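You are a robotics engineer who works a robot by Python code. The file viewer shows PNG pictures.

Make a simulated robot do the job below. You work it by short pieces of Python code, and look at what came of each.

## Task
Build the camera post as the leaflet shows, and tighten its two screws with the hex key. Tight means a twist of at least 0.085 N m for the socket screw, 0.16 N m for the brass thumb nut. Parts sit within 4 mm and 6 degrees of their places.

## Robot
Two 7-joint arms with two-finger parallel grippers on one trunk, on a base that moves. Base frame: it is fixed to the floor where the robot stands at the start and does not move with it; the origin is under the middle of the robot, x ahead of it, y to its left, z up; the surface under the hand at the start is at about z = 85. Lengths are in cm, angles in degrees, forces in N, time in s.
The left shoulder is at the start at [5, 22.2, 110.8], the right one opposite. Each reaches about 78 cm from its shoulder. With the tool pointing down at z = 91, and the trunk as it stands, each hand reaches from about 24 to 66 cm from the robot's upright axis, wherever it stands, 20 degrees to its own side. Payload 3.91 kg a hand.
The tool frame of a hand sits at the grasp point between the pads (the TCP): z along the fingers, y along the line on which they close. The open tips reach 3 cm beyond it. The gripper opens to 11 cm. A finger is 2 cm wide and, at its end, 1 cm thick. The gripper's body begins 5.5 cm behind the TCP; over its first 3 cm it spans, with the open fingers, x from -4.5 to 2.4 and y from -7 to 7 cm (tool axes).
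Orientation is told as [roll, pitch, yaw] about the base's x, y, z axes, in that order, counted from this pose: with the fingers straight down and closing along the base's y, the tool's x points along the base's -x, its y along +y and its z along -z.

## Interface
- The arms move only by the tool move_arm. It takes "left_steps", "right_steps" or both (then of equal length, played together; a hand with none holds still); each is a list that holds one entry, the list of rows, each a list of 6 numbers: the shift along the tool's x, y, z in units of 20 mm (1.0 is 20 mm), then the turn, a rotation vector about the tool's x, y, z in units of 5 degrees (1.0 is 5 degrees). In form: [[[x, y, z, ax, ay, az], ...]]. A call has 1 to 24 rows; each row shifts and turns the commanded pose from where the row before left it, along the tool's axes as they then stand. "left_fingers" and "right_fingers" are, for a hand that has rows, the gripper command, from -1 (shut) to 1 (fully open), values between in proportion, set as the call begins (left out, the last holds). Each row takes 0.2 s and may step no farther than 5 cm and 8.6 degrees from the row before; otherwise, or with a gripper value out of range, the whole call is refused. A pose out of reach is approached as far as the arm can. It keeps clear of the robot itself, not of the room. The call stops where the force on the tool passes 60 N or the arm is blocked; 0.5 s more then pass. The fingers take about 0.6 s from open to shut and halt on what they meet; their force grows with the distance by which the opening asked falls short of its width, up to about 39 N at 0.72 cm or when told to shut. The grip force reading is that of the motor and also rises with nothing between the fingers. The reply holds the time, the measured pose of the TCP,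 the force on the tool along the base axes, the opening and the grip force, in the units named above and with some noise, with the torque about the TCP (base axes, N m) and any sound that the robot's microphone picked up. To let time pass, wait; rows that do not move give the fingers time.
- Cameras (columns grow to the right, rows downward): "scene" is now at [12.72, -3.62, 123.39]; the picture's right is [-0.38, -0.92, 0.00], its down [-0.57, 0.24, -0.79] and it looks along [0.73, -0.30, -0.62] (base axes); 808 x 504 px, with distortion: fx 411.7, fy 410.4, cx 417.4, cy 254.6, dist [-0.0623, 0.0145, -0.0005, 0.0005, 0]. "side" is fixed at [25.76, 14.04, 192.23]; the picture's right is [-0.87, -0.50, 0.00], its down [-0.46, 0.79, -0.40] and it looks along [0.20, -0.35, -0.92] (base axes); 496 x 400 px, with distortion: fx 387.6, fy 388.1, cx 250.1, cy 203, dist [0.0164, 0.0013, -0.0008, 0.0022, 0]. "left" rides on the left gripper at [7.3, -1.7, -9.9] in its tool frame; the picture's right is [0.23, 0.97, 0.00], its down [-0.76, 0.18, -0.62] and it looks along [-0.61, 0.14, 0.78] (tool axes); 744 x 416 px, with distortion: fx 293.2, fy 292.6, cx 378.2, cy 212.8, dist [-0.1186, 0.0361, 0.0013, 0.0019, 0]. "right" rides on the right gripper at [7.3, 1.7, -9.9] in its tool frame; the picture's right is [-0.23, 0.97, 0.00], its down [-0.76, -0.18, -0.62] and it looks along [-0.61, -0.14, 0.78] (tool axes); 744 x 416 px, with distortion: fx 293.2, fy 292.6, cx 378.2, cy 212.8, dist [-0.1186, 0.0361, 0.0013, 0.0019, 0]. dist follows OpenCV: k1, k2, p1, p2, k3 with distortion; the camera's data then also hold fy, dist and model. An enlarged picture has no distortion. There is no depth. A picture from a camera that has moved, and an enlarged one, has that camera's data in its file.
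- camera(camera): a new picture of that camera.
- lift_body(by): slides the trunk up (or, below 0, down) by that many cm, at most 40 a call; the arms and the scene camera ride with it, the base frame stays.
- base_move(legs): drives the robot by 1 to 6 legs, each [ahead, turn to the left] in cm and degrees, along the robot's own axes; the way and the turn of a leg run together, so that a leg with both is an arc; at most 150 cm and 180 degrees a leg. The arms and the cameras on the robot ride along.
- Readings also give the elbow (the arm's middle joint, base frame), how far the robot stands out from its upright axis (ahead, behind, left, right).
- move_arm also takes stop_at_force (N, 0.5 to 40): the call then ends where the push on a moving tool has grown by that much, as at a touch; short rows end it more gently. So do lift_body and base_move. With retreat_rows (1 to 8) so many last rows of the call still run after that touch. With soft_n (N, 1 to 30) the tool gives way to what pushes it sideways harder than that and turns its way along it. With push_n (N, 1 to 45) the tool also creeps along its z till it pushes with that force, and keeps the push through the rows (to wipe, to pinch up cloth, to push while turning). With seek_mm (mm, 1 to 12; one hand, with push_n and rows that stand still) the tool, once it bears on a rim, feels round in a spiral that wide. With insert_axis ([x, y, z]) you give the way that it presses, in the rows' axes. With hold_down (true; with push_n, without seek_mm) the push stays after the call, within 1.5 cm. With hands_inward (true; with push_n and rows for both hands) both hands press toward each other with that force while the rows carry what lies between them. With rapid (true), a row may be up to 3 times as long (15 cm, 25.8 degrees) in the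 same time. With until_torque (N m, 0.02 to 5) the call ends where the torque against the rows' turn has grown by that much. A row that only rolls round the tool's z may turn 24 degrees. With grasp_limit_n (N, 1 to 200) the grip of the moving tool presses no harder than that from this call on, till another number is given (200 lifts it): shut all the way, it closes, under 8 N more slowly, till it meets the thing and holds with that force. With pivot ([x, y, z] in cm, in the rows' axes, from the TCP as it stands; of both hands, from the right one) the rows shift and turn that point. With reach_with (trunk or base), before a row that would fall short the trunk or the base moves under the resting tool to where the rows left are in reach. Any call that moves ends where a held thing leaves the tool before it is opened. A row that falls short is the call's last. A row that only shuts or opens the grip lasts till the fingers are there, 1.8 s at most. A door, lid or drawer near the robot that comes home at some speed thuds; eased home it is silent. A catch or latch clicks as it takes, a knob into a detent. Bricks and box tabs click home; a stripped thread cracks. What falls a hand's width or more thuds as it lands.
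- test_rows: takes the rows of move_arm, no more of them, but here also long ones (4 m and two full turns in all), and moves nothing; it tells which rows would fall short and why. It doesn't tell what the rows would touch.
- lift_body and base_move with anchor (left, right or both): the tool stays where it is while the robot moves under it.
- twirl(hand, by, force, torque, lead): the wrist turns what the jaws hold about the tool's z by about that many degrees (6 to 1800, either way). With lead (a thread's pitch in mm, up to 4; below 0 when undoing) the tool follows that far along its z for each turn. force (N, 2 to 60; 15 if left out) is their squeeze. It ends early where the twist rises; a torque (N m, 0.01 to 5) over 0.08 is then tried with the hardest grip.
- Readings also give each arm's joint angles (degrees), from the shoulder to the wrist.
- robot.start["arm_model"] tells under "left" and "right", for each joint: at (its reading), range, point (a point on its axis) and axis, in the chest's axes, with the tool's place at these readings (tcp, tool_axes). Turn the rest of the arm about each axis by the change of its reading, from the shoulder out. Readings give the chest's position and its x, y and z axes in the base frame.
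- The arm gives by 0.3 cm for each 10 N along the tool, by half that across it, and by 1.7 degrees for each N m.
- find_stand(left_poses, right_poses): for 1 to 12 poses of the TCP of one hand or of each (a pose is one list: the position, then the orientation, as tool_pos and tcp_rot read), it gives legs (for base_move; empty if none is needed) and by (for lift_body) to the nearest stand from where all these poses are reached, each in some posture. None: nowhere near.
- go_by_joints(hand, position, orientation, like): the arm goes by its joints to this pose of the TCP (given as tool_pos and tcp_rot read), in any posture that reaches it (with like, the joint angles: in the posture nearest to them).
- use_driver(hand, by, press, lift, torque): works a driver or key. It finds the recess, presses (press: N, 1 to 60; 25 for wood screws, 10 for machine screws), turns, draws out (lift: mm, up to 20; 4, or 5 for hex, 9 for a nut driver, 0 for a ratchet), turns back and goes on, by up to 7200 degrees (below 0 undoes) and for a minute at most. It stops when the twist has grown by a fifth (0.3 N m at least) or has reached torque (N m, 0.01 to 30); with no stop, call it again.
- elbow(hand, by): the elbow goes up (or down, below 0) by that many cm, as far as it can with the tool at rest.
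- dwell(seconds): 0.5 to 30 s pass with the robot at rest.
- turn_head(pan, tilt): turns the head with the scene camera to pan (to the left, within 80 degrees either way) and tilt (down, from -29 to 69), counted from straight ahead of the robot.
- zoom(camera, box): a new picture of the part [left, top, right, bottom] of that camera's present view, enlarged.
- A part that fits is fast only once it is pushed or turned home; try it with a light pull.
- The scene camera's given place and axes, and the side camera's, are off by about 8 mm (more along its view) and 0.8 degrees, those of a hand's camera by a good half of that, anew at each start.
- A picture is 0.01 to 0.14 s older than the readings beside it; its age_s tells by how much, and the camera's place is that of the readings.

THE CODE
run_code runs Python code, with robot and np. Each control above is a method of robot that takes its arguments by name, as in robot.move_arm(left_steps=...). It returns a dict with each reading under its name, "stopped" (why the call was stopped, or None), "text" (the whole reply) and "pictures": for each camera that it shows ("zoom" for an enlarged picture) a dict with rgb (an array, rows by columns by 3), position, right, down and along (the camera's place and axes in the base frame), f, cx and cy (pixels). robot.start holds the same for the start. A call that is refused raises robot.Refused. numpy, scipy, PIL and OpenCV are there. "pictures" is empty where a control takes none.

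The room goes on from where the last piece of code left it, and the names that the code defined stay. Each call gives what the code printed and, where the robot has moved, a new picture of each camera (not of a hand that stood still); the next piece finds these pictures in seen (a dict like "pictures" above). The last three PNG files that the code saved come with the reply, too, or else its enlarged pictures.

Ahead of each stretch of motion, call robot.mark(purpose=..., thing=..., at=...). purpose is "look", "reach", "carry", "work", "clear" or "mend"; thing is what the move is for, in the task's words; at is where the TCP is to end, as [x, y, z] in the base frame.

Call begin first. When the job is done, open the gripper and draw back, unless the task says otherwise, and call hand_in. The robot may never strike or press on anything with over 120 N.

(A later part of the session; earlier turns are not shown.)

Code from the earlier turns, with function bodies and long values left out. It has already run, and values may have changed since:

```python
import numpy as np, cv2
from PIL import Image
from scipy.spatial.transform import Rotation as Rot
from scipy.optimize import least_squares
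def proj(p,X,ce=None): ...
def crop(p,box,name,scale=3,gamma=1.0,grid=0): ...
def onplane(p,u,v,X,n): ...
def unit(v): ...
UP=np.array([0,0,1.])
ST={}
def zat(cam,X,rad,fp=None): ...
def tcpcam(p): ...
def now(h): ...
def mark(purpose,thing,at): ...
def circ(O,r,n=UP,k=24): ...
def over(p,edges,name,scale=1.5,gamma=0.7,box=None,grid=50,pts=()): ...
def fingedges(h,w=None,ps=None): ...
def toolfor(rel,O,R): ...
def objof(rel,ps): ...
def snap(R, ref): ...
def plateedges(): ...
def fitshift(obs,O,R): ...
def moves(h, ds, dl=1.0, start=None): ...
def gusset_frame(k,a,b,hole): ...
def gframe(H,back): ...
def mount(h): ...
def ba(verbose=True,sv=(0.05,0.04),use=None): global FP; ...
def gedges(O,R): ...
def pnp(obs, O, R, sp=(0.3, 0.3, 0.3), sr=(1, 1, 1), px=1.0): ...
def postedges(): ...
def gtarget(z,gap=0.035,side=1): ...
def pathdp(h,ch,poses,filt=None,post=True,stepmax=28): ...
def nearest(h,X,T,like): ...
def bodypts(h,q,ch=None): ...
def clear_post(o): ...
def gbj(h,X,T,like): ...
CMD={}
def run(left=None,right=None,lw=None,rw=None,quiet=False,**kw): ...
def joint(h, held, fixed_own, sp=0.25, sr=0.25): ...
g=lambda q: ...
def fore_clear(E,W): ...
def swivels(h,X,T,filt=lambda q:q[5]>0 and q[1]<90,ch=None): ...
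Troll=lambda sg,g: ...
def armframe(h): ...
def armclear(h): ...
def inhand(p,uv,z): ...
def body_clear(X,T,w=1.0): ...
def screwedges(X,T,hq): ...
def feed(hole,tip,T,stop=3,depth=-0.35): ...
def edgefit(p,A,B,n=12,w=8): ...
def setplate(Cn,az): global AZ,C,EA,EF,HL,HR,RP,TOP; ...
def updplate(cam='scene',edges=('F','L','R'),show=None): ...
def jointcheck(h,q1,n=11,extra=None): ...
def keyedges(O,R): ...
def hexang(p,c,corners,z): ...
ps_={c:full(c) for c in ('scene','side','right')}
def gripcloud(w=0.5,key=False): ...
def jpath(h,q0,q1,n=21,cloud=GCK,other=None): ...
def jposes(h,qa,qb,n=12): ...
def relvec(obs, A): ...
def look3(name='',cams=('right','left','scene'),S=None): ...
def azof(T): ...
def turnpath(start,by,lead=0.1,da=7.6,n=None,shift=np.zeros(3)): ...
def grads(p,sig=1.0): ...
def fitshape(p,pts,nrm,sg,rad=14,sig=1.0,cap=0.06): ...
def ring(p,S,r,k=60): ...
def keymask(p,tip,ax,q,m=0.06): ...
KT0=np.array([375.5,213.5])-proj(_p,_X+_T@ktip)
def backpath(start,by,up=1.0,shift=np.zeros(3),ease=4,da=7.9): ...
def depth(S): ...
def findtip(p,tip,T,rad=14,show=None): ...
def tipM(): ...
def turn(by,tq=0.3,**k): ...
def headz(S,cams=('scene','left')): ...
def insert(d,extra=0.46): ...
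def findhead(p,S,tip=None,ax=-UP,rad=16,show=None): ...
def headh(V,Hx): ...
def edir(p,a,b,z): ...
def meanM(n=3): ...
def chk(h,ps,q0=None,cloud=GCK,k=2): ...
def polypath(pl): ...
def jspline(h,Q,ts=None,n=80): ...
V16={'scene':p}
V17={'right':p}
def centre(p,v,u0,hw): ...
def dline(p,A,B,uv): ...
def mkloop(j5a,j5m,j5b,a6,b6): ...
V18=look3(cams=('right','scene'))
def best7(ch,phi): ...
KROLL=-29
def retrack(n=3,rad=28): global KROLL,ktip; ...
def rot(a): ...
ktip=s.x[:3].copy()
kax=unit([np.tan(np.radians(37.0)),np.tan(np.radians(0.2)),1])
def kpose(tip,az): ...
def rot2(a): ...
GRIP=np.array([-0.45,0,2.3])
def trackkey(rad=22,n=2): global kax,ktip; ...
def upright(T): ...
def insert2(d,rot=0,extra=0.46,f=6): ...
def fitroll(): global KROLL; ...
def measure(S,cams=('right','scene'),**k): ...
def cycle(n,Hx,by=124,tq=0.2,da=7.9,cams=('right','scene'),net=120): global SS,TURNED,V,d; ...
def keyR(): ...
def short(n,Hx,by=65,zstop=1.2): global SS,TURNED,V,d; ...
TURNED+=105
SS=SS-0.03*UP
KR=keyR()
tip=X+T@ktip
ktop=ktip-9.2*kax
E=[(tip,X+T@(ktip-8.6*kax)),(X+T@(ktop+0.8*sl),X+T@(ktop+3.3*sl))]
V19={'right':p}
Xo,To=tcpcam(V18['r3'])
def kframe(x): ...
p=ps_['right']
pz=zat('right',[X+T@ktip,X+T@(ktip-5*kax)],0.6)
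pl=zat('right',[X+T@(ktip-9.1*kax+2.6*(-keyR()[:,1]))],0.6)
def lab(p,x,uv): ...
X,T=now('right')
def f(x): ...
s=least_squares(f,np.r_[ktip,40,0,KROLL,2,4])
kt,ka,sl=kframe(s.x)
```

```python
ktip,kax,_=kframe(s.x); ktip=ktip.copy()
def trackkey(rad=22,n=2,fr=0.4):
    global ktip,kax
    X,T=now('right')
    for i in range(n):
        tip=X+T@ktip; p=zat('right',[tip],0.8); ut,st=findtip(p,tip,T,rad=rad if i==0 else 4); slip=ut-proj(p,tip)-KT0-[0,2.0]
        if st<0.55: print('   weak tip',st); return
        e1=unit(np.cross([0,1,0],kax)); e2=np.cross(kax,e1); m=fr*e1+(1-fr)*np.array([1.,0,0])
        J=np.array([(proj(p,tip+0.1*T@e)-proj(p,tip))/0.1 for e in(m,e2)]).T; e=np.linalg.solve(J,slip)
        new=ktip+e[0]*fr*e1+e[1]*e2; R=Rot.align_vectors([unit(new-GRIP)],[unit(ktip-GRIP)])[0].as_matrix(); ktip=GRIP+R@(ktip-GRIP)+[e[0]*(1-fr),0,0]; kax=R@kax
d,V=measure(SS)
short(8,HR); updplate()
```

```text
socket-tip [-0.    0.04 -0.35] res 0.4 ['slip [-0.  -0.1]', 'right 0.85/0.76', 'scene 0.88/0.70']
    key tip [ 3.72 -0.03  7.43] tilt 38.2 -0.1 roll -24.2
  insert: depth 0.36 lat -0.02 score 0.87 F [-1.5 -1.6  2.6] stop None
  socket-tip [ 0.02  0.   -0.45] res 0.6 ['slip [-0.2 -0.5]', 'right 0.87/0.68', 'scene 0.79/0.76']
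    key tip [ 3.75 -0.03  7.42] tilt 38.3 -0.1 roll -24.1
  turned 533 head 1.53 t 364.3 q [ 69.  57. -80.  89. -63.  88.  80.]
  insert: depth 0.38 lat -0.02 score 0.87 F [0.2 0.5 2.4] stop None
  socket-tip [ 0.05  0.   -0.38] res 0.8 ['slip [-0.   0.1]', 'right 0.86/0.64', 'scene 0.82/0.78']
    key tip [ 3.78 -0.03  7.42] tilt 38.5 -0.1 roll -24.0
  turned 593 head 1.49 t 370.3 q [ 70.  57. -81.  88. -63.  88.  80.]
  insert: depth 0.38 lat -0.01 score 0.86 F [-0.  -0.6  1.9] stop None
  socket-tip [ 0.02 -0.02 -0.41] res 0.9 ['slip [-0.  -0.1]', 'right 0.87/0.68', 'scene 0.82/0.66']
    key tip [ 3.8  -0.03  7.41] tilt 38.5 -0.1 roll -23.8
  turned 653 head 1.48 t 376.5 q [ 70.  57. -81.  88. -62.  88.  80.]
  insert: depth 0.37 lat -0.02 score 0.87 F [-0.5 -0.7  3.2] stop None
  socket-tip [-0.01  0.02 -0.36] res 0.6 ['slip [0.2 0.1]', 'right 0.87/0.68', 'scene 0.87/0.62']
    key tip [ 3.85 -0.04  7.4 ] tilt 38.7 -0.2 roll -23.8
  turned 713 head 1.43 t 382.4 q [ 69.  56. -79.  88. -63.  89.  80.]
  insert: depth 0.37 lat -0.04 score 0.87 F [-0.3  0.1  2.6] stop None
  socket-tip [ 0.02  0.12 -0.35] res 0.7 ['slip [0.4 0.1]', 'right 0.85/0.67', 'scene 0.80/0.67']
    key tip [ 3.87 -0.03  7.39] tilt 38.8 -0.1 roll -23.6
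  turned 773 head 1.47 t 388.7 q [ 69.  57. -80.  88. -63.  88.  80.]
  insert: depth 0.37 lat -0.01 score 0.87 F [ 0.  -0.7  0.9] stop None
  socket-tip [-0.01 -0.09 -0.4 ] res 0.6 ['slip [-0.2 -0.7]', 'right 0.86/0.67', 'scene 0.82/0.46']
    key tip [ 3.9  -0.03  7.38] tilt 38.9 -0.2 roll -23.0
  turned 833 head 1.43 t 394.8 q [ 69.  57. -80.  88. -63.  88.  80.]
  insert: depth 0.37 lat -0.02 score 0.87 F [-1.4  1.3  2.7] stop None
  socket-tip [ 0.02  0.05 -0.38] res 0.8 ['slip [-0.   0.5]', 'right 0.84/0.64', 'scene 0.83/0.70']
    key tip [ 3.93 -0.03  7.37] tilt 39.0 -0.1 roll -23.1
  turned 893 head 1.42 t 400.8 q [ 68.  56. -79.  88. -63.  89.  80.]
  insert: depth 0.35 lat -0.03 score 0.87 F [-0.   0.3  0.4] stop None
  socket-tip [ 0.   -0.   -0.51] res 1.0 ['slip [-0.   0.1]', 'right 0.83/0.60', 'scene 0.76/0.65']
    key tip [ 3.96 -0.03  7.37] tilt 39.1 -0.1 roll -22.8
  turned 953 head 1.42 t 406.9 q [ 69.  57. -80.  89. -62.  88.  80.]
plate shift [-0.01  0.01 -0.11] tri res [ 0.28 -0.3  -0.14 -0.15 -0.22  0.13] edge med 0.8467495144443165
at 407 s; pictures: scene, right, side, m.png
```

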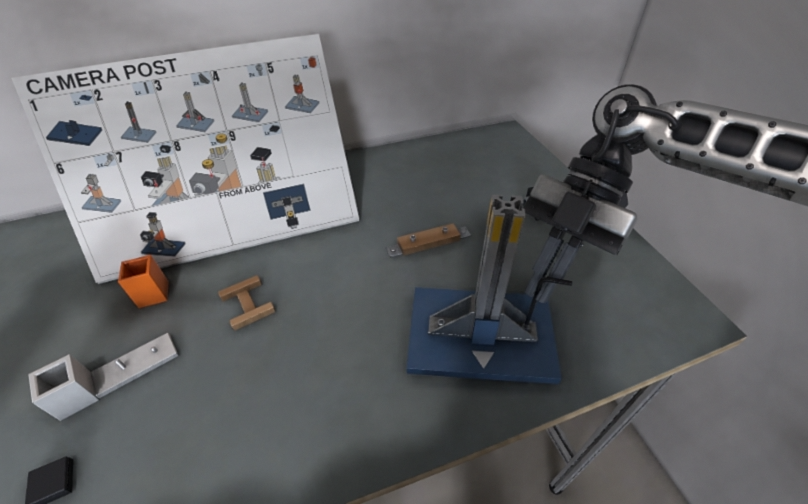

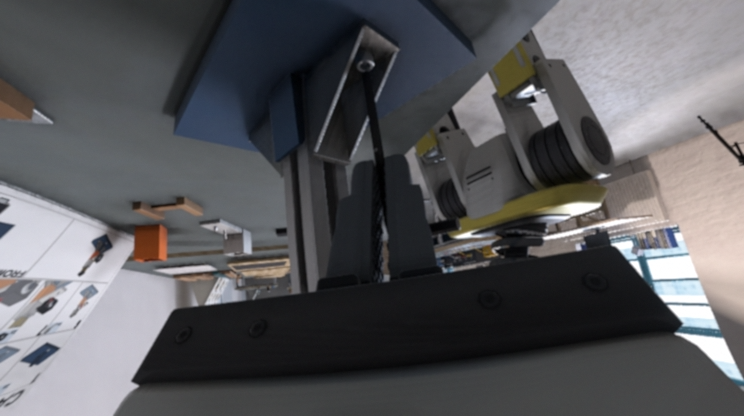

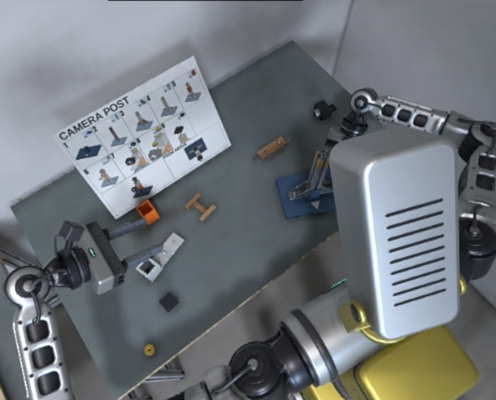

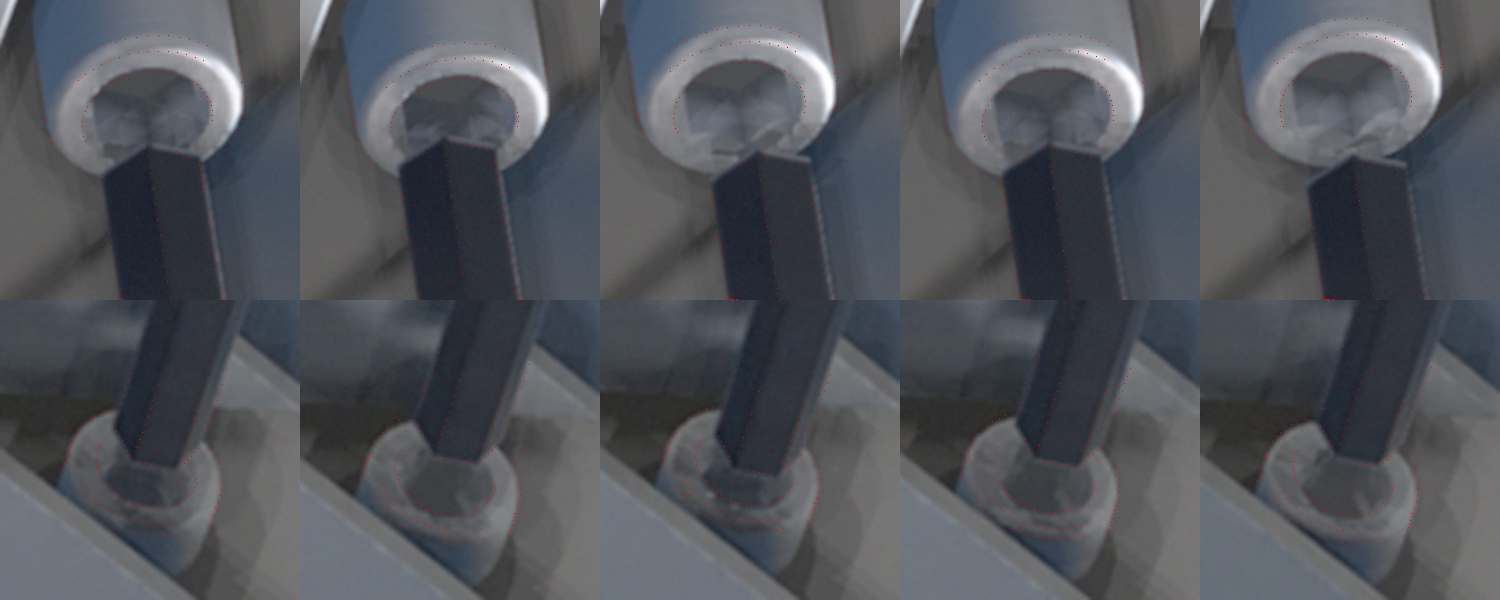

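```python
short(8,HR,zstop=1.19); updplate()
X,T=now('right'); KR=keyR(); tip=X+T@ktip; ktop=ktip-9.2*kax; sl=-KR[:,1]
E=[(tip,X+T@(ktip-8.6*kax)),(X+T@(ktop+0.8*sl),X+T@(ktop+3.22*sl))]
p=zat('right',[X+T@(ktip-4.5*kax),X+T@(ktop+3.3*sl)],0.6); over(p,E,'a.png',scale=1.6,gamma=0.5,grid=20); V19={'right':p}
p=zat('scene',[tip,X+T@ktop],1.2); over(p,E+fingedges('right'),'b.png',scale=1.6,gamma=0.5,grid=20); V19['scene']=p
```

```text
insert: depth 0.37 lat -0.02 score 0.87 F [-0.   0.6  2.1] stop None
  socket-tip [-0.04  0.05 -0.32] res 0.2 ['slip [-0.  -0.5]', 'right 0.81/0.75', 'scene 0.86/0.52']
    key tip [ 3.99 -0.03  7.35] tilt 39.3 -0.1 roll -22.5
  turned 1013 head 1.43 t 412.9 q [ 69.  57. -80.  88. -62.  88.  80.]
  insert: depth 0.39 lat -0.03 score 0.87 F [-0.   0.1  3.3] stop None
  socket-tip [ 0.09 -0.01 -0.45] res 0.5 ['slip [-0.2 -0.5]', 'right 0.80/0.67', 'scene 0.79/0.62']
    key tip [ 4.01 -0.03  7.35] tilt 39.3 -0.1 roll -22.2
  turned 1073 head 1.41 t 419.1 q [ 68.  56. -78.  88. -63.  89.  80.]
  insert: depth 0.37 lat -0.03 score 0.88 F [-0.4  1.2  1.2] stop None
  socket-tip [-0.03 -0.05 -0.3 ] res 1.4 ['slip [-0.   0.1]', 'right 0.79/0.63', 'scene 0.82/0.39']
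    key tip [ 4.05 -0.03  7.34] tilt 39.5 -0.1 roll -21.9
  turned 1133 head 1.55 t 425.1 q [ 68.  56. -79.  88. -63.  89.  80.]
  insert: depth 0.38 lat -0.03 score 0.88 F [-0.5  1.2 -0.3] stop None
  socket-tip [-0.    0.04 -0.43] res 0.3 ['slip [-0.  -0.1]', 'right 0.78/0.64', 'scene 0.82/0.53']
    key tip [ 4.07 -0.01  7.33] tilt 39.6 0.1 roll -21.6
  turned 1193 head 1.41 t 431.1 q [ 69.  56. -79.  88. -62.  89.  79.]
  insert: depth 0.32 lat 0.06 score 0.83 F [ 1.4 -0.4  2.2] stop None
  socket-tip [ 0.05  0.04 -0.45] res 0.3 ['slip [-0.   0.1]', 'right 0.78/0.68', 'scene 0.75/0.47']
    key tip [ 4.16 -0.07  7.3 ] tilt 39.9 -0.6 roll -21.5
  turned 1253 head 1.35 t 437.2 q [ 69.  57. -80.  88. -62.  88.  79.]
  insert: depth 0.35 lat -0.01 score 0.90 F [ 1.3 -0.6  4.5] stop None
  socket-tip [ 0.03  0.05 -0.42] res 0.5 ['slip [0.4 0.7]', 'right 0.80/0.66', 'scene 0.79/0.49']
    key tip [ 4.22 -0.04  7.29] tilt 40.1 -0.2 roll -22.5
  turned 1313 head 1.29 t 443.1 q [ 70.  56. -81.  88. -61.  88.  80.]
  insert: depth 0.37 lat -0.00 score 0.86 F [0.4 0.4 3. ] stop None
  socket-tip [ 0.1  -0.03 -0.38] res 0.4 ['slip [-0.   0.1]', 'right 0.79/0.59', 'scene 0.76/0.49']
    key tip [ 4.23 -0.02  7.28] tilt 40.2 0.0 roll -22.0
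  turned 1373 head 1.27 t 449.1 q [ 68.  56. -79.  88. -62.  89.  79.]
  insert: depth 0.36 lat -0.01 score 0.87 F [-0.3  0.4  0.9] stop None
  socket-tip [ 0.01  0.04 -0.43] res 0.7 ['slip [-0.2 -0.5]', 'right 0.80/0.73', 'scene 0.81/0.55']
    key tip [ 4.26 -0.03  7.27] tilt 40.3 -0.1 roll -21.6
  turned 1433 head 1.26 t 455.1 q [ 67.  56. -78.  87. -62.  89.  79.]
plate shift [-0.01 -0.01  0.07] tri res [ 0.37 -0.33 -0.06 -0.19 -0.15  0.02] edge med 0.5708269456315711
at 455 s; pictures: scene, side, m.png, a.png, b.png
```

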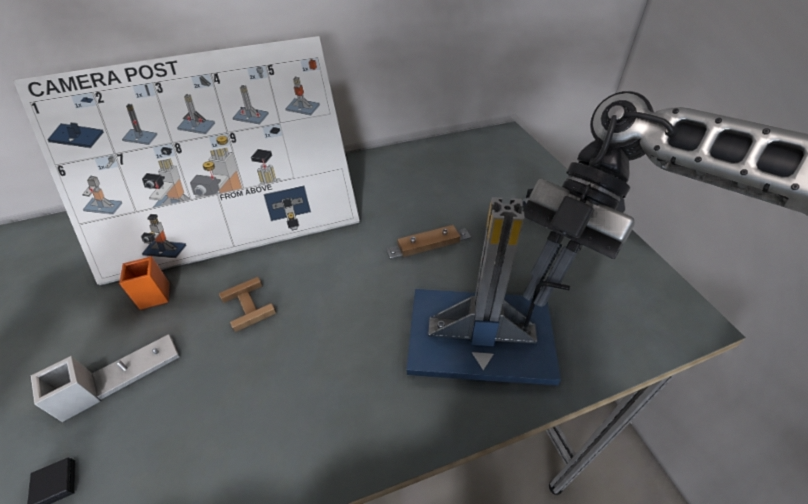

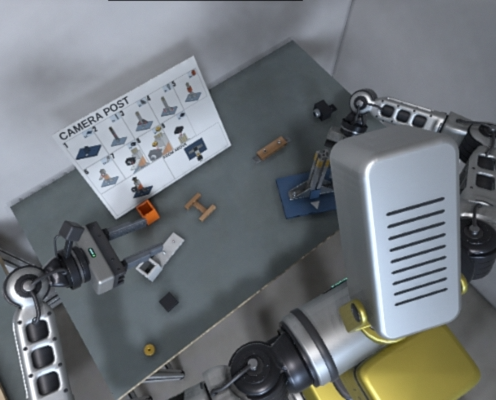

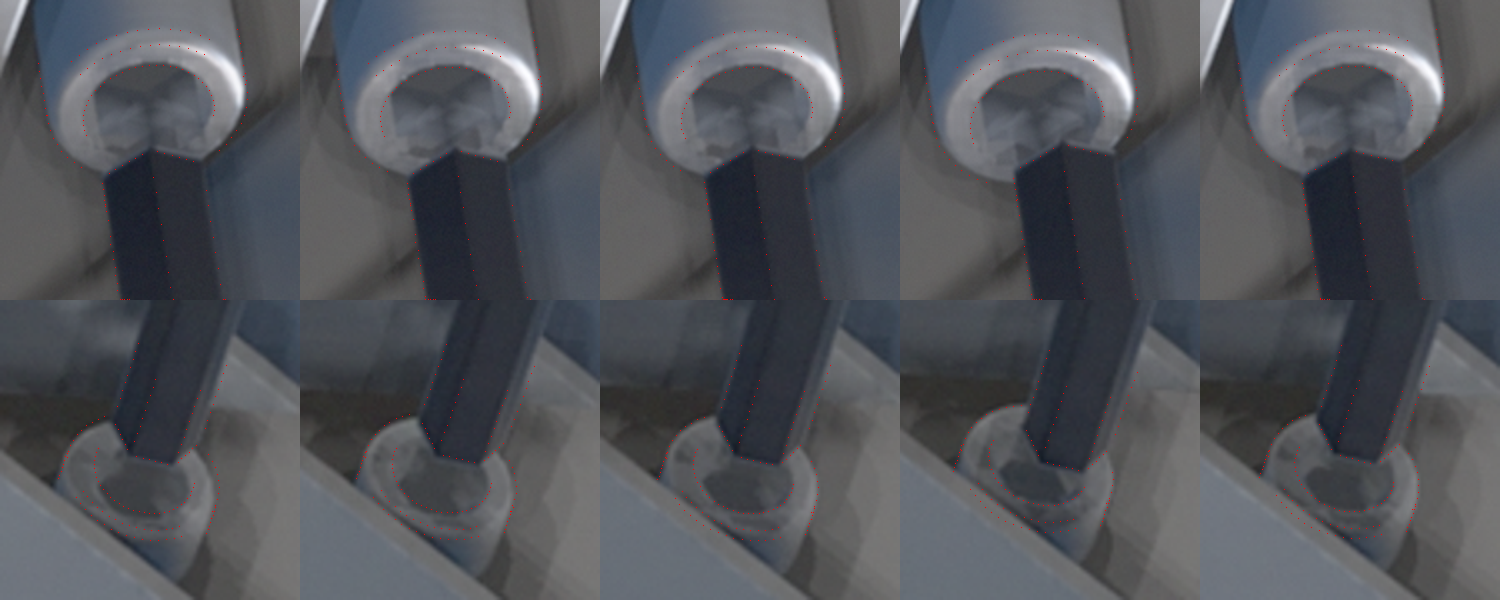

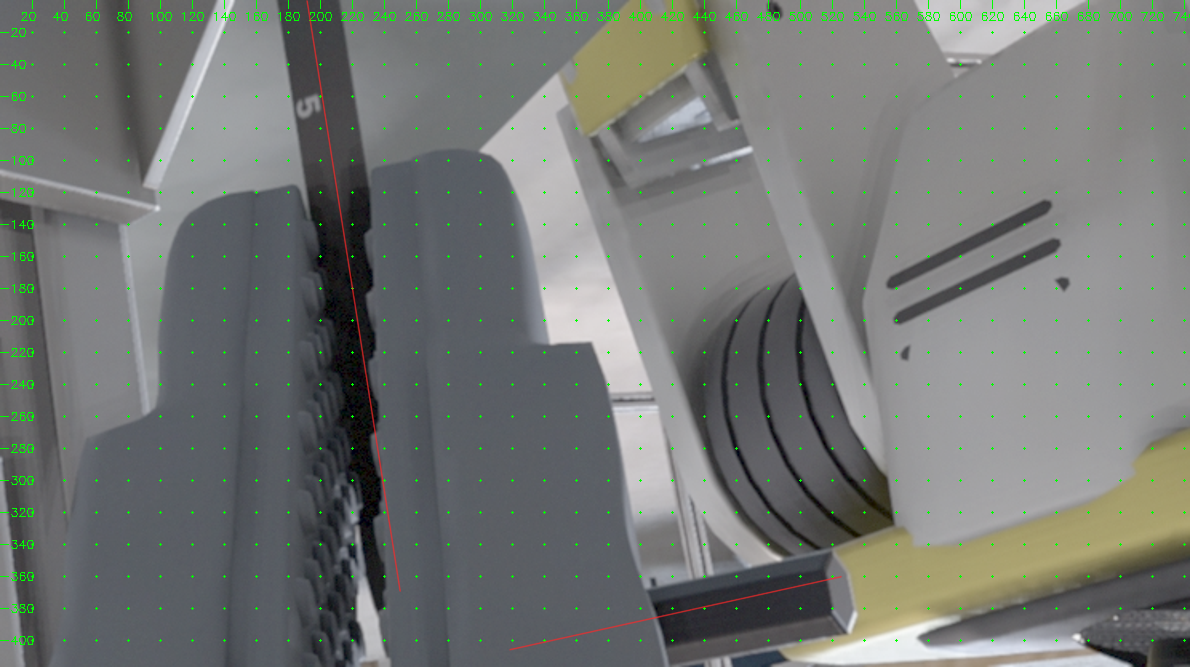

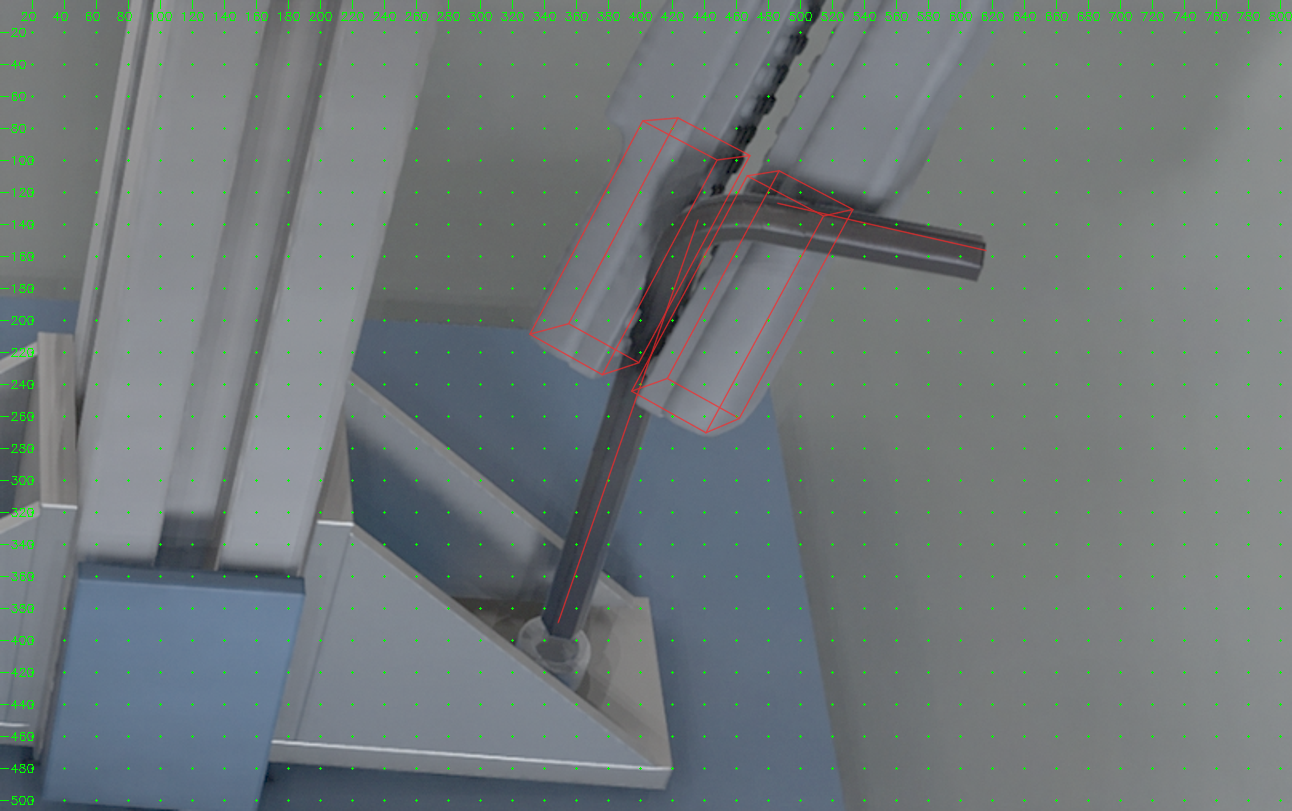

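```python
X,T=now('right'); pr=zat('right',[X+T@ktip],0.8)
def f(x):
    kt,ka,sl=kframe(x); W=lambda q:X+T@q; A=W(kt); B=W(kt-8*ka); S0=W(kt-9.2*ka); S1=W(kt-9.2*ka+3.22*sl); o=x[6:8]; r_=[]
    r_+=list((proj(V19['scene'],A)+o-[350,390])/1.5)+list((proj(V19['scene'],S1)+o-[612.5,161.5])/2)
    r_+=[dline(V19['scene'],A,B,np.array(uv)-o)/2 for uv in((391,260),(371,325))]
    r_+=list(proj(pr,A)-proj(pr,X+T@ktip))
    r_+=list((proj(V19['right'],S1)-[525,370])/2)+[dline(V19['right'],S0,S1,(412,393))/2]
    r_+=[dline(V19['right'],A,B,(202,60)),(lab(V19['right'],x,(192,67))+4.66)/0.04]
    return np.r_[r_,(o-[0,2])/1.5,(x[5]-KROLL)/2]
s=least_squares(f,np.r_[ktip,40,0,KROLL,0,2]); print(s.x,np.round(s.fun,1))
ktip,kax,_=kframe(s.x); ktip=ktip.copy(); print('crosses z=3 at x',ktip[0]-(ktip[2]-3)*kax[0]/kax[2])
_findhead=findhead; PIN=[True]
def findhead(p,S,tip=None,ax=-UP,rad=16,show=None):
    if p['cam']=='scene' and PIN[0]:
        if show is not None: show.append(ring(p,S,0.325)[0]); show.append(ring(p,S-0.045*UP,0.495)[0])
        return proj(p,S),1.0
    return _findhead(p,S,tip,ax,rad,show)
print(_findhead(V16['scene'],HR+1.65*UP)[0]-proj(V16['scene'],HR+1.65*UP))
SS=HR+(1.655-TURNED/3600)*UP
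d,V=measure(SS); Image.fromarray(V['img']).resize((500,1000),Image.BICUBIC).save('m.png')
```

```text
[  4.27  -0.02   7.21  42.05  -0.12 -22.25  -0.33   2.54] [-0.2 -0.8 -0.3  0.3  0.8  0.   0.1  0.3 -0.3 -0.   0.  -0.2 -1.2 -0.2  0.4 -0.3]
crosses z=3 at x 0.4814324090540989
[0. 0.]
  socket-tip [ 0.    0.04 -0.42] res 0.7 ['slip [-0.  -0.5]', 'right 0.80/0.73', 'scene 0.81/1.00']
    key tip [ 4.28 -0.03  7.2 ] tilt 42.1 -0.2 roll -22.6
at 455 s; pictures: m.png
```

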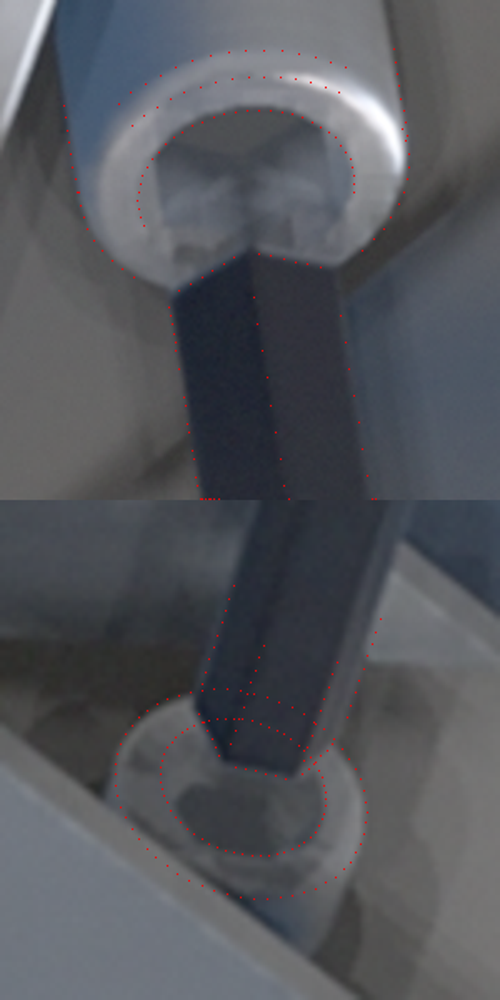

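```python
_tk=trackkey
def trackkey(rad=22,n=2,fr=0.7): return _tk(rad,n,fr)
short(4,HR,zstop=1.0)
def guarded(n,tq=0.13):
    global d,V,SS,TURNED
    ims=[]
    for i in range(n):
        if not V['ok']: print('measure not ok'); break
        dp,r=insert2(d,0,0.52)
        if dp<0.26: print('not in'); break
        r=turn(-65,tq=tq,da=5.5)
        if r['stopped'] or tipM()[2]>0.065: print('twist rose'); break
        TURNED+=60; SS=SS-60/3600*UP
        r=run(right=backpath(CMD['right'],65,up=0.93),quiet=True)
        d,V=measure(SS); ims.append(V['img']); print('  turned',TURNED)
    if ims: Image.fromarray(np.hstack(ims[-5:])).save('m.png')
guarded(3)
```

```text
insert: depth 0.37 lat -0.01 score 0.87 F [-0.6  1.4  2.7] stop None
  socket-tip [-0.    0.14 -0.41] res 0.3 ['slip [-0.2 -0.5]', 'right 0.79/0.66', 'scene 0.80/1.00']
    key tip [ 4.32 -0.02  7.18] tilt 42.4 -0.0 roll -22.2
  turned 1493 head 1.24 t 461.2 q [ 66.  55. -77.  85. -61.  90.  78.]
  insert: depth 0.37 lat 0.01 score 0.84 F [-0.1 -0.9  1.8] stop None
  socket-tip [ 0.03  0.04 -0.39] res 0.4 ['slip [-0.   0.1]', 'right 0.79/0.64', 'scene 0.80/1.00']
    key tip [ 4.36 -0.04  7.16] tilt 42.7 -0.3 roll -21.8
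  turned 1553 head 1.22 t 467.2 q [ 66.  56. -77.  86. -61.  90.  78.]
  insert: depth 0.37 lat -0.01 score 0.87 F [ 0.3 -1.2  1.8] stop None
  socket-tip [ 0.13  0.02 -0.52] res 0.4 ['slip [-0.  -0.1]', 'right 0.77/0.60', 'scene 0.78/1.00']
    key tip [ 4.39 -0.01  7.14] tilt 42.8 0.0 roll -21.6
  turned 1613 head 1.21 t 473.5 q [ 66.  56. -77.  85. -60.  90.  78.]
  insert: depth 0.38 lat -0.01 score 0.85 F [-1.   1.3  6.1] stop None
  socket-tip [ 0.07  0.14 -0.33] res 0.5 ['slip [ 0.2 -0.3]', 'right 0.78/0.66', 'scene 0.78/1.00']
    key tip [ 4.43 -0.02  7.11] tilt 43.2 -0.1 roll -22.6
  turned 1673 head 1.19 t 479.7 q [ 66.  56. -78.  85. -61.  90.  77.]
t 481.3 stopped stopped in row 5 (right hand): the force on the tool changed by as much as was asked; the commanded pose now lies on the row's line, as far along as the tool got
  right [31.09, -42.96, 95.94] [0.1, -43.1, 97.4] F [-0.5, -0.9, -0.1] M [0.03, 0.01, -0.01] open 0.4 39.4 q [65.9, 55.5, -77.6, 84.8, -60.4, 89.9, 77.3]
   ["right joints allow a turn about the tool's z of: [100.0, -250.0]", "stopped in row 5 (right hand): the force on the tool changed by as much as was asked; the commanded pose now lies on the row's line, as far along as the tool got"]
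  insert: depth -0.03 lat 0.09 score 0.51 F [-1.  -0.3 -0.1] stop stopped in row 5 (right hand): the force on the tool changed by as much as was asked; the commanded pose now lies on the row's line, as far along as the tool got
not in
at 481 s; pictures: scene, right, side, m.png
```

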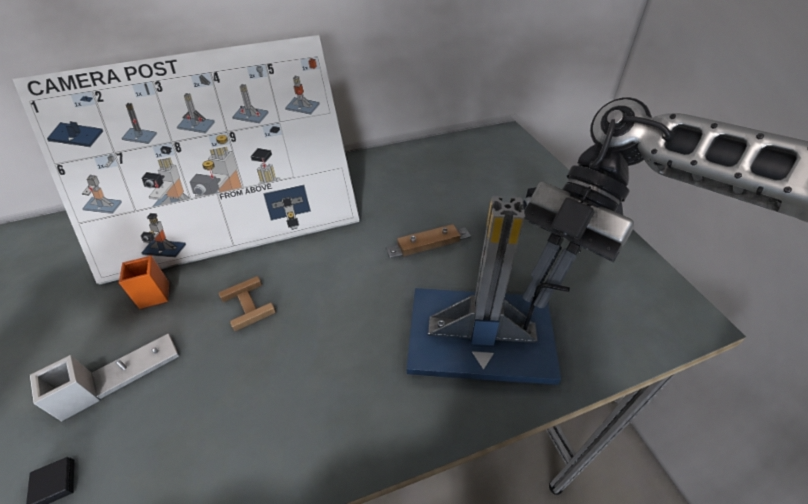

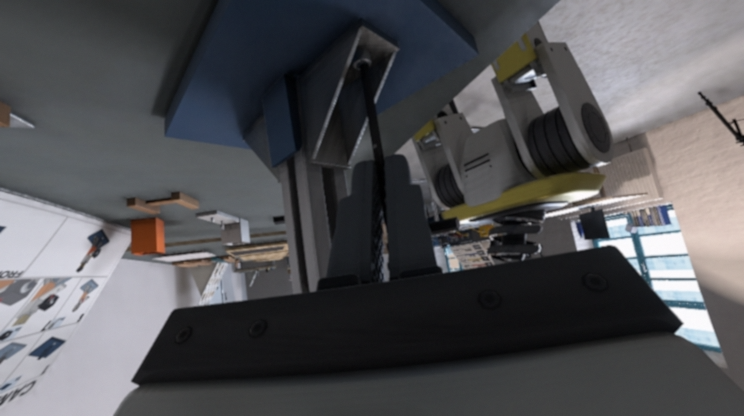

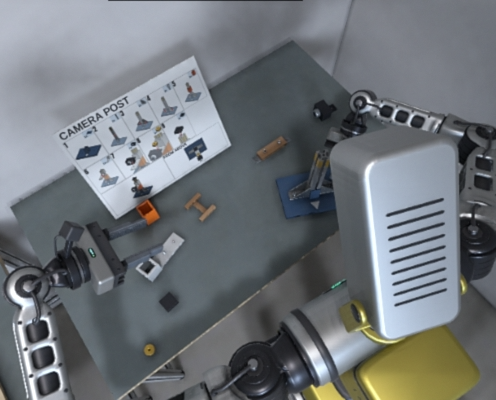

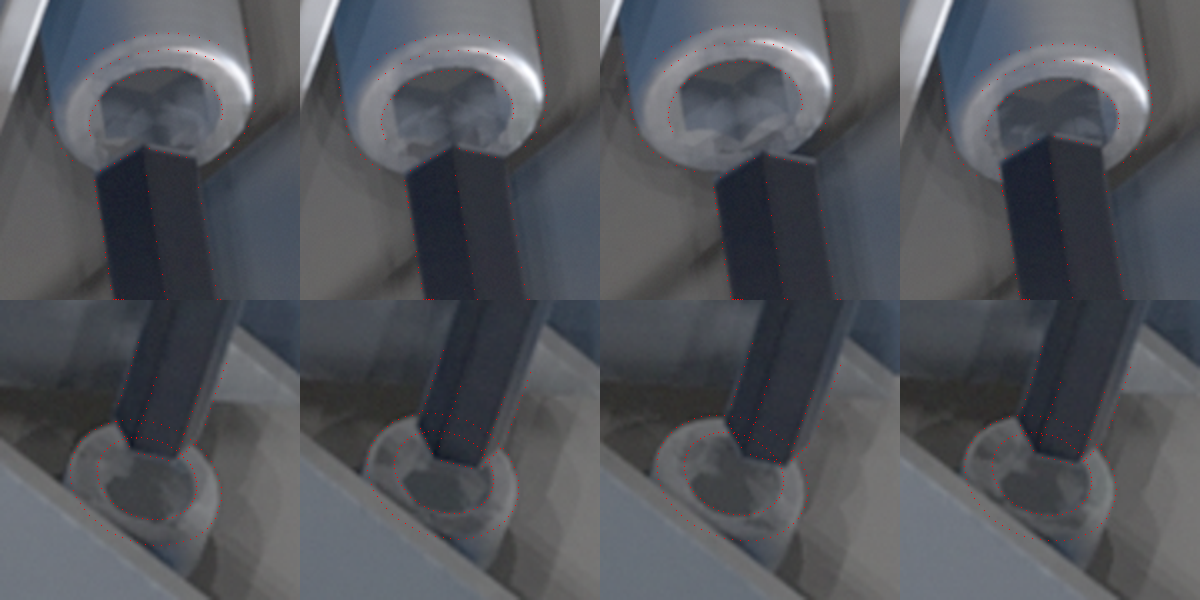

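```python
d,V=measure(SS); Image.fromarray(V['img']).resize((500,1000),Image.BICUBIC).save('m.png')
```

```text
socket-tip [-0.02 -0.14  0.01] res 0.1 ['slip [-0.   0.3]', 'right 0.73/0.64', 'scene 0.78/1.00']
    key tip [ 4.43 -0.02  7.11] tilt 43.1 -0.1 roll -22.9
at 481 s; pictures: m.png
```

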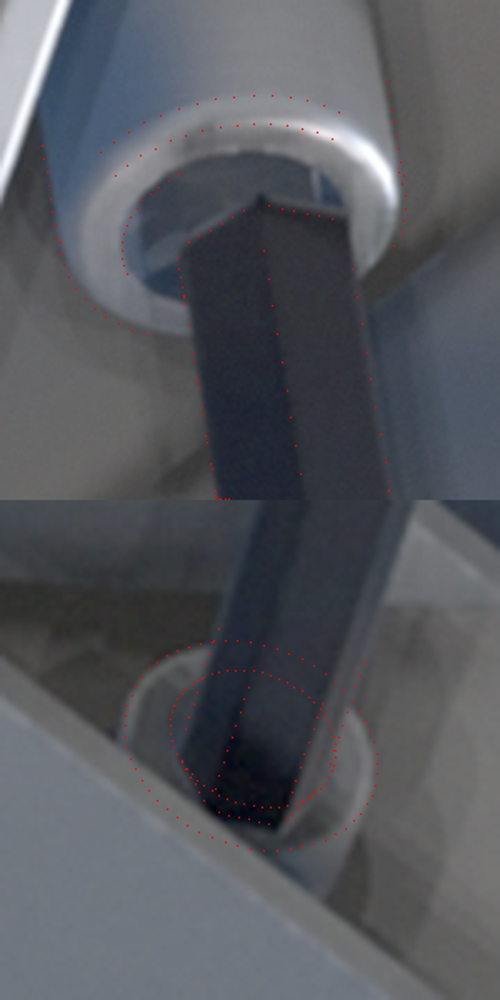

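```python
dh=d.copy(); dh[2]=0
mark('mend','right socket screw',CMD['right'][0]-0.4*UP)
r=run(right=moves('right',[0.15*UP+dh*0.4,dh*0.6]+[-0.16*UP]*4,start=CMD['right']),stop_at_force=6,quiet=True)
dp=depth(None)[:3]; print(dp,ST['right_wrist_force'])
mark('work','right socket screw',CMD['right'][0])
if dp[0]>0.26:
    r=turn(-65,tq=0.13,da=5.5)
    if not r['stopped'] and tipM()[2]<0.065:
        TURNED+=60; SS=SS-60/3600*UP
        r=run(right=backpath(CMD['right'],65,up=0.93),quiet=True); d,V=measure(SS)
        guarded(4)
```

```text
(np.float64(0.3566781688427376), np.float64(-0.01276713295831632), np.float64(0.8323782391721352)) [-0.5, 0.4, 5.7]
  turn to -148.1 F [-1.9  0.7  5.6] M at tip [-0.02 -0.04  0.02] open 0.4 stop None t 485.8
  socket-tip [-0.    0.16 -0.31] res 0.1 ['slip [-0.2 -0.1]', 'right 0.80/0.61', 'scene 0.85/1.00']
    key tip [ 4.47 -0.04  7.09] tilt 43.4 -0.3 roll -22.3
t 490.4 stopped stopped in row 5 (right hand): the force on the tool changed by as much as was asked; the commanded pose now lies on the row's line, as far along as the tool got
  right [31.18, -43.16, 95.61] [0.1, -43.1, 97.4] F [-0.6, 0.0, 0.1] M [-0.02, 0.06, 0.02] open 0.4 39.6 q [65.1, 55.0, -76.9, 83.9, -60.8, 90.2, 76.8]
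   ["right joints allow a turn about the tool's z of: [100.0, -250.0]", "stopped in row 5 (right hand): the force on the tool changed by as much as was asked; the commanded pose now lies on the row's line, as far along as the tool got"]
  insert: depth 0.38 lat -0.04 score 0.85 F [-0.4  0.4  0.1] stop stopped in row 5 (right hand): the force on the tool changed by as much as was asked; the commanded pose now lies on the row's line, as far along as the tool got
  turn to -147.9 F [-0.9 -1.5  2.8] M at tip [-0.05 -0.05  0.03] open 0.4 stop None t 493.6
  socket-tip [-0.05  0.04 -0.51] res 0.2 ['slip [-0.  -0.1]', 'right 0.80/0.56', 'scene 0.85/1.00']
    key tip [ 4.49 -0.01  7.07] tilt 43.6 0.0 roll -21.9
  turned 1793
  insert: depth 0.38 lat 0.00 score 0.82 F [-0.6  0.1  2.9] stop None
  turn to -147.4 F [-1.7  0.7  4.1] M at tip [-0.02 -0.06  0.08] open 0.44 stop None t 500.8
twist rose
at 501 s; pictures: scene, right, side, m.png
```

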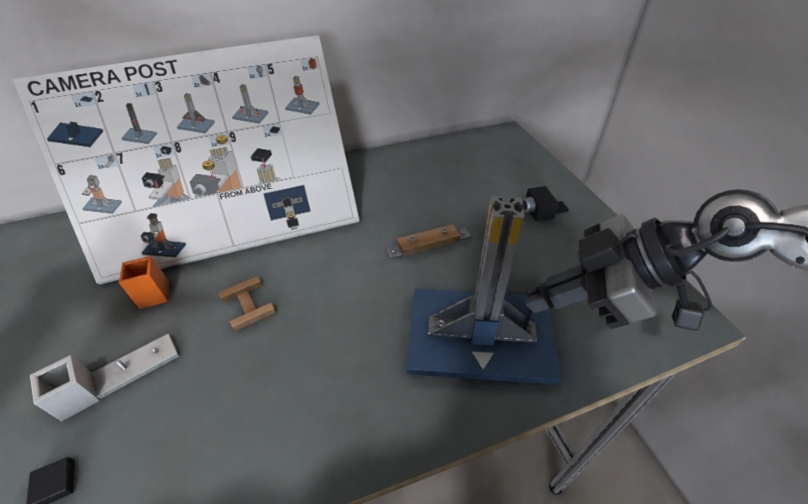

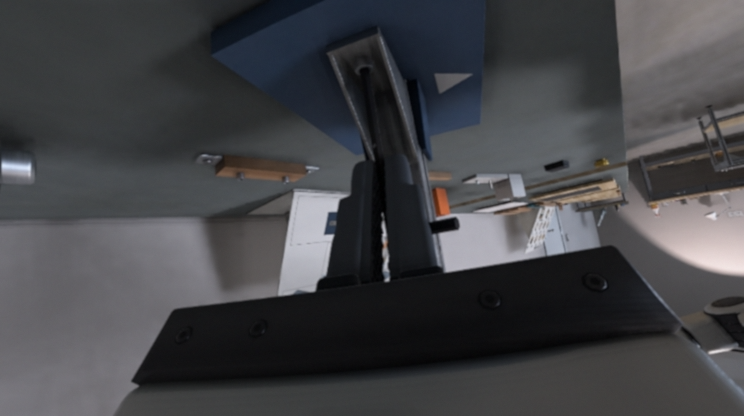

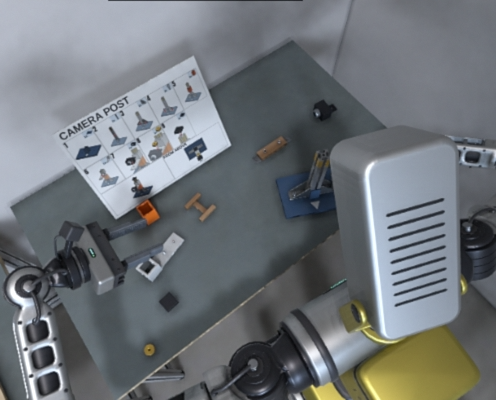

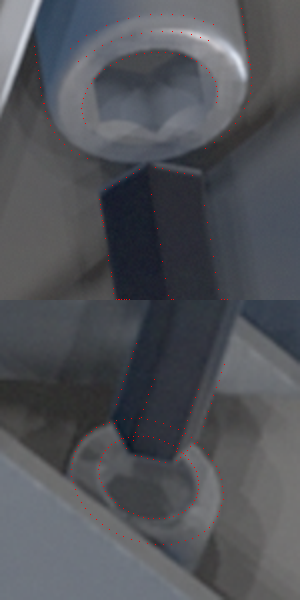

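```python
TURNED+=58; SS=HR+1.14*UP
r=run(right=backpath(CMD['right'],65,up=0.95,ease=5),quiet=True); d,V=measure(SS); Image.fromarray(V['img']).resize((500,1000),Image.BICUBIC).save('m.png')
p=V['right']; uh=V['obs'][0][2]; u,v=np.round(uh).astype(int); crop(p,(u-50,v-40,u+50,v+70),'b.png',8,0.6,10)
X,T=now('right'); KR=keyR(); tip=X+T@ktip; ktop=ktip-9.2*kax; sl=-KR[:,1]
E=[(tip,X+T@(ktip-8.6*kax)),(X+T@(ktop+0.8*sl),X+T@(ktop+3.22*sl))]
p=zat('right',[X+T@(ktip-4.5*kax),X+T@(ktop+3.3*sl)],0.6); over(p,E,'a.png',scale=1.6,gamma=0.5,grid=20)
```

```text
socket-tip [ 0.02  0.04 -0.41] res 0.6 ['slip [ 0.4 -0.1]', 'right 0.90/0.66', 'scene 0.81/1.00']
    key tip [ 4.53 -0.03  7.05] tilt 43.9 -0.2 roll -24.0
at 504 s; pictures: scene, right, side, m.png, b.png, a.png
```

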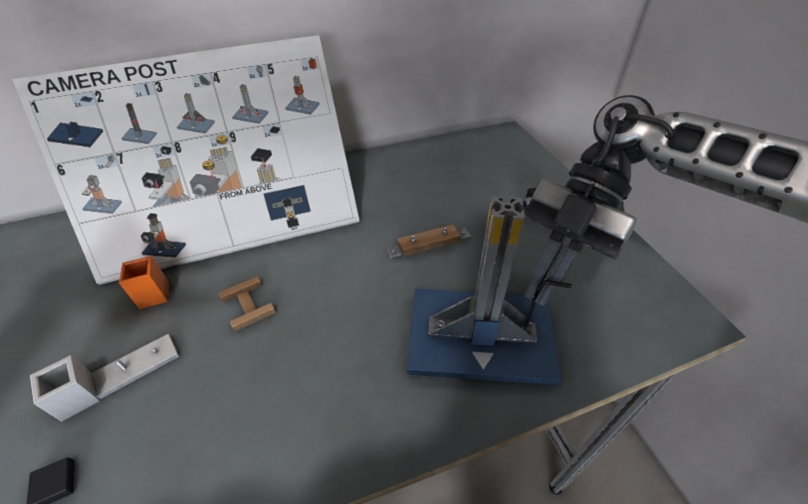

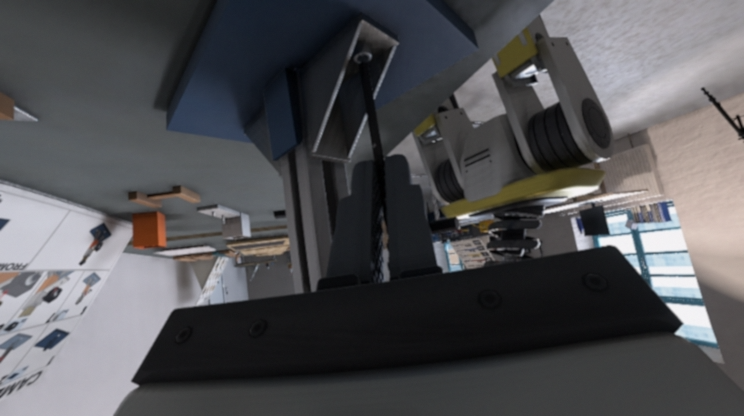

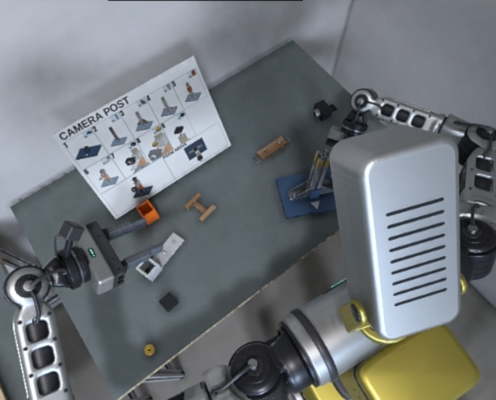

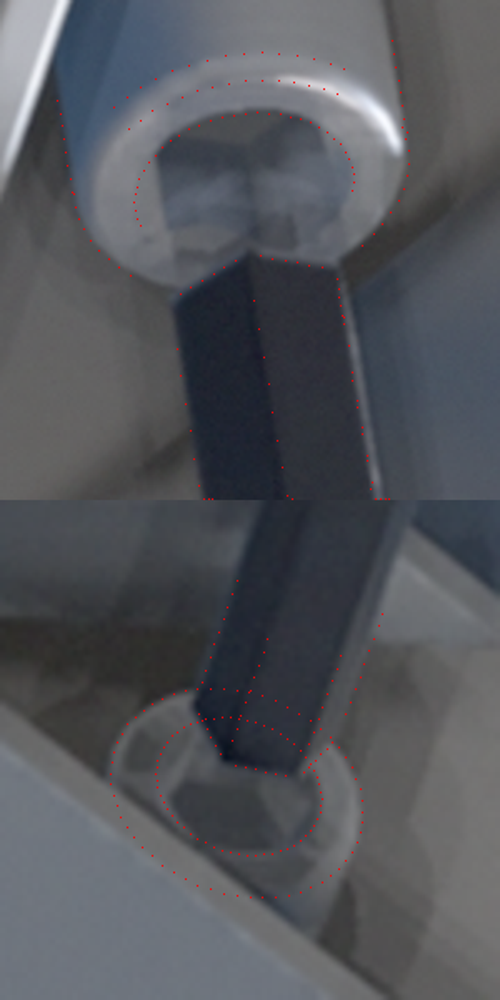

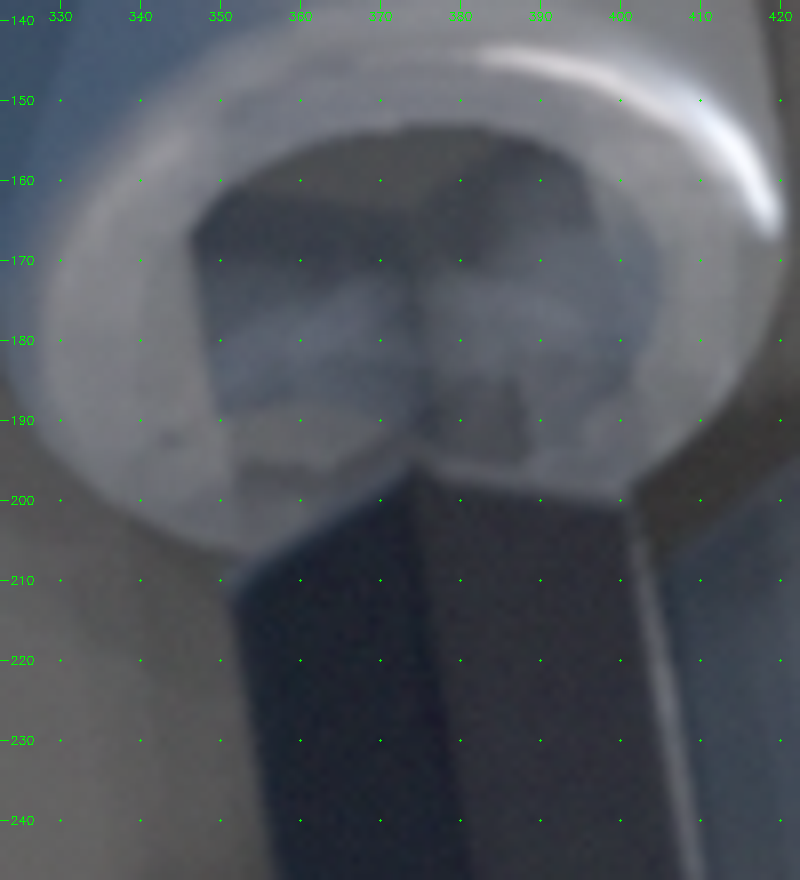

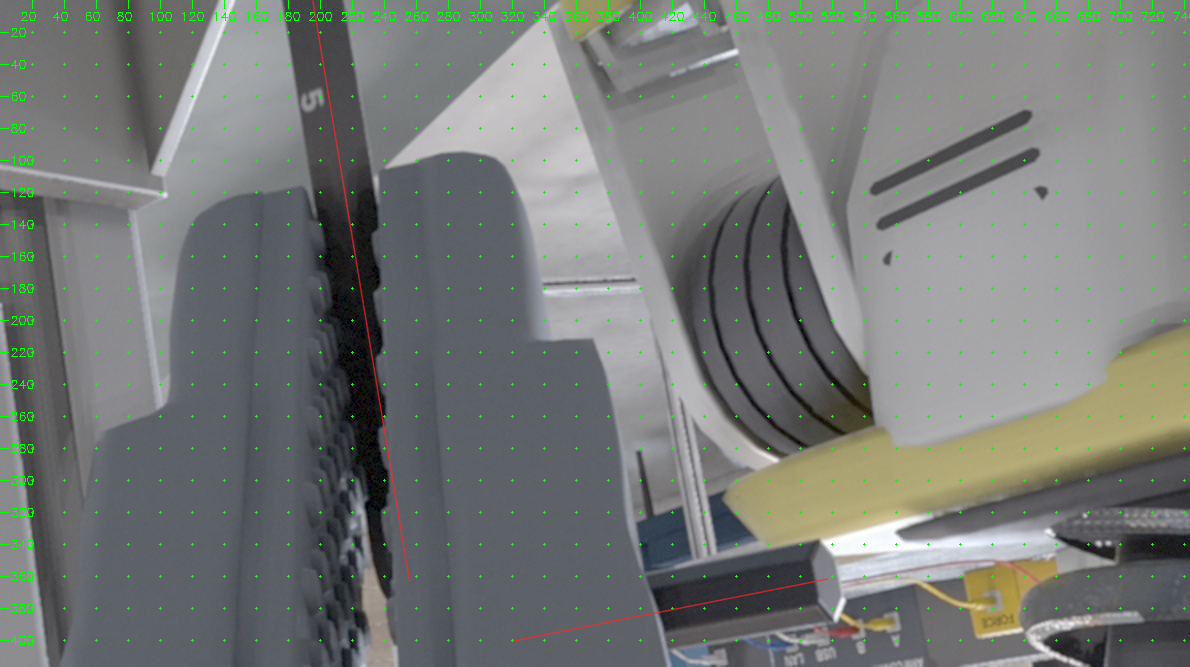

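```python
dp,r=insert2(d,1.5,0.6,f=10)
if dp>0.26:
    ps=turnpath(CMD['right'],-30,n=10,lead=0,shift=-0.06*UP)
    r=run(right=ps,until_torque=0.27); print(azof(now('right')[1])%360,'M',tipM(),depth(None)[:3]); updplate()
```

```text
insert: depth 0.38 lat -0.02 score 0.88 F [-0.5 -0.3  7.6] stop None
t 507.2 stopped None
  right [30.33, -42.93, 95.63] [-0.5, -44.2, 69.8] F [0.2, -2.0, 7.0] M [0.11, -0.01, 0.1] open 0.44 39.4 q [57.8, 68.3, -73.7, 98.2, -58.4, 67.7, 95.4]
   ["right joints allow a turn about the tool's z of: [80.0, -270.0]"]
   actual-cmd [-0.08  0.07  0.32] [-0.26 -0.63  0.44]
249.0309566493608 M [0.17 0.05 0.12] (np.float64(0.36514916626076593), np.float64(-0.011057470084026516), np.float64(0.8231146103266489))
plate shift [ 0.01 -0.    0.04] tri res [ 0.18 -0.09 -0.01 -0.21 -0.28 -0.06] edge med 0.7004204924422746
at 507 s; pictures: scene, right, side, 1748_zoom.png, 1750_zoom.png, 1752_zoom.png
```

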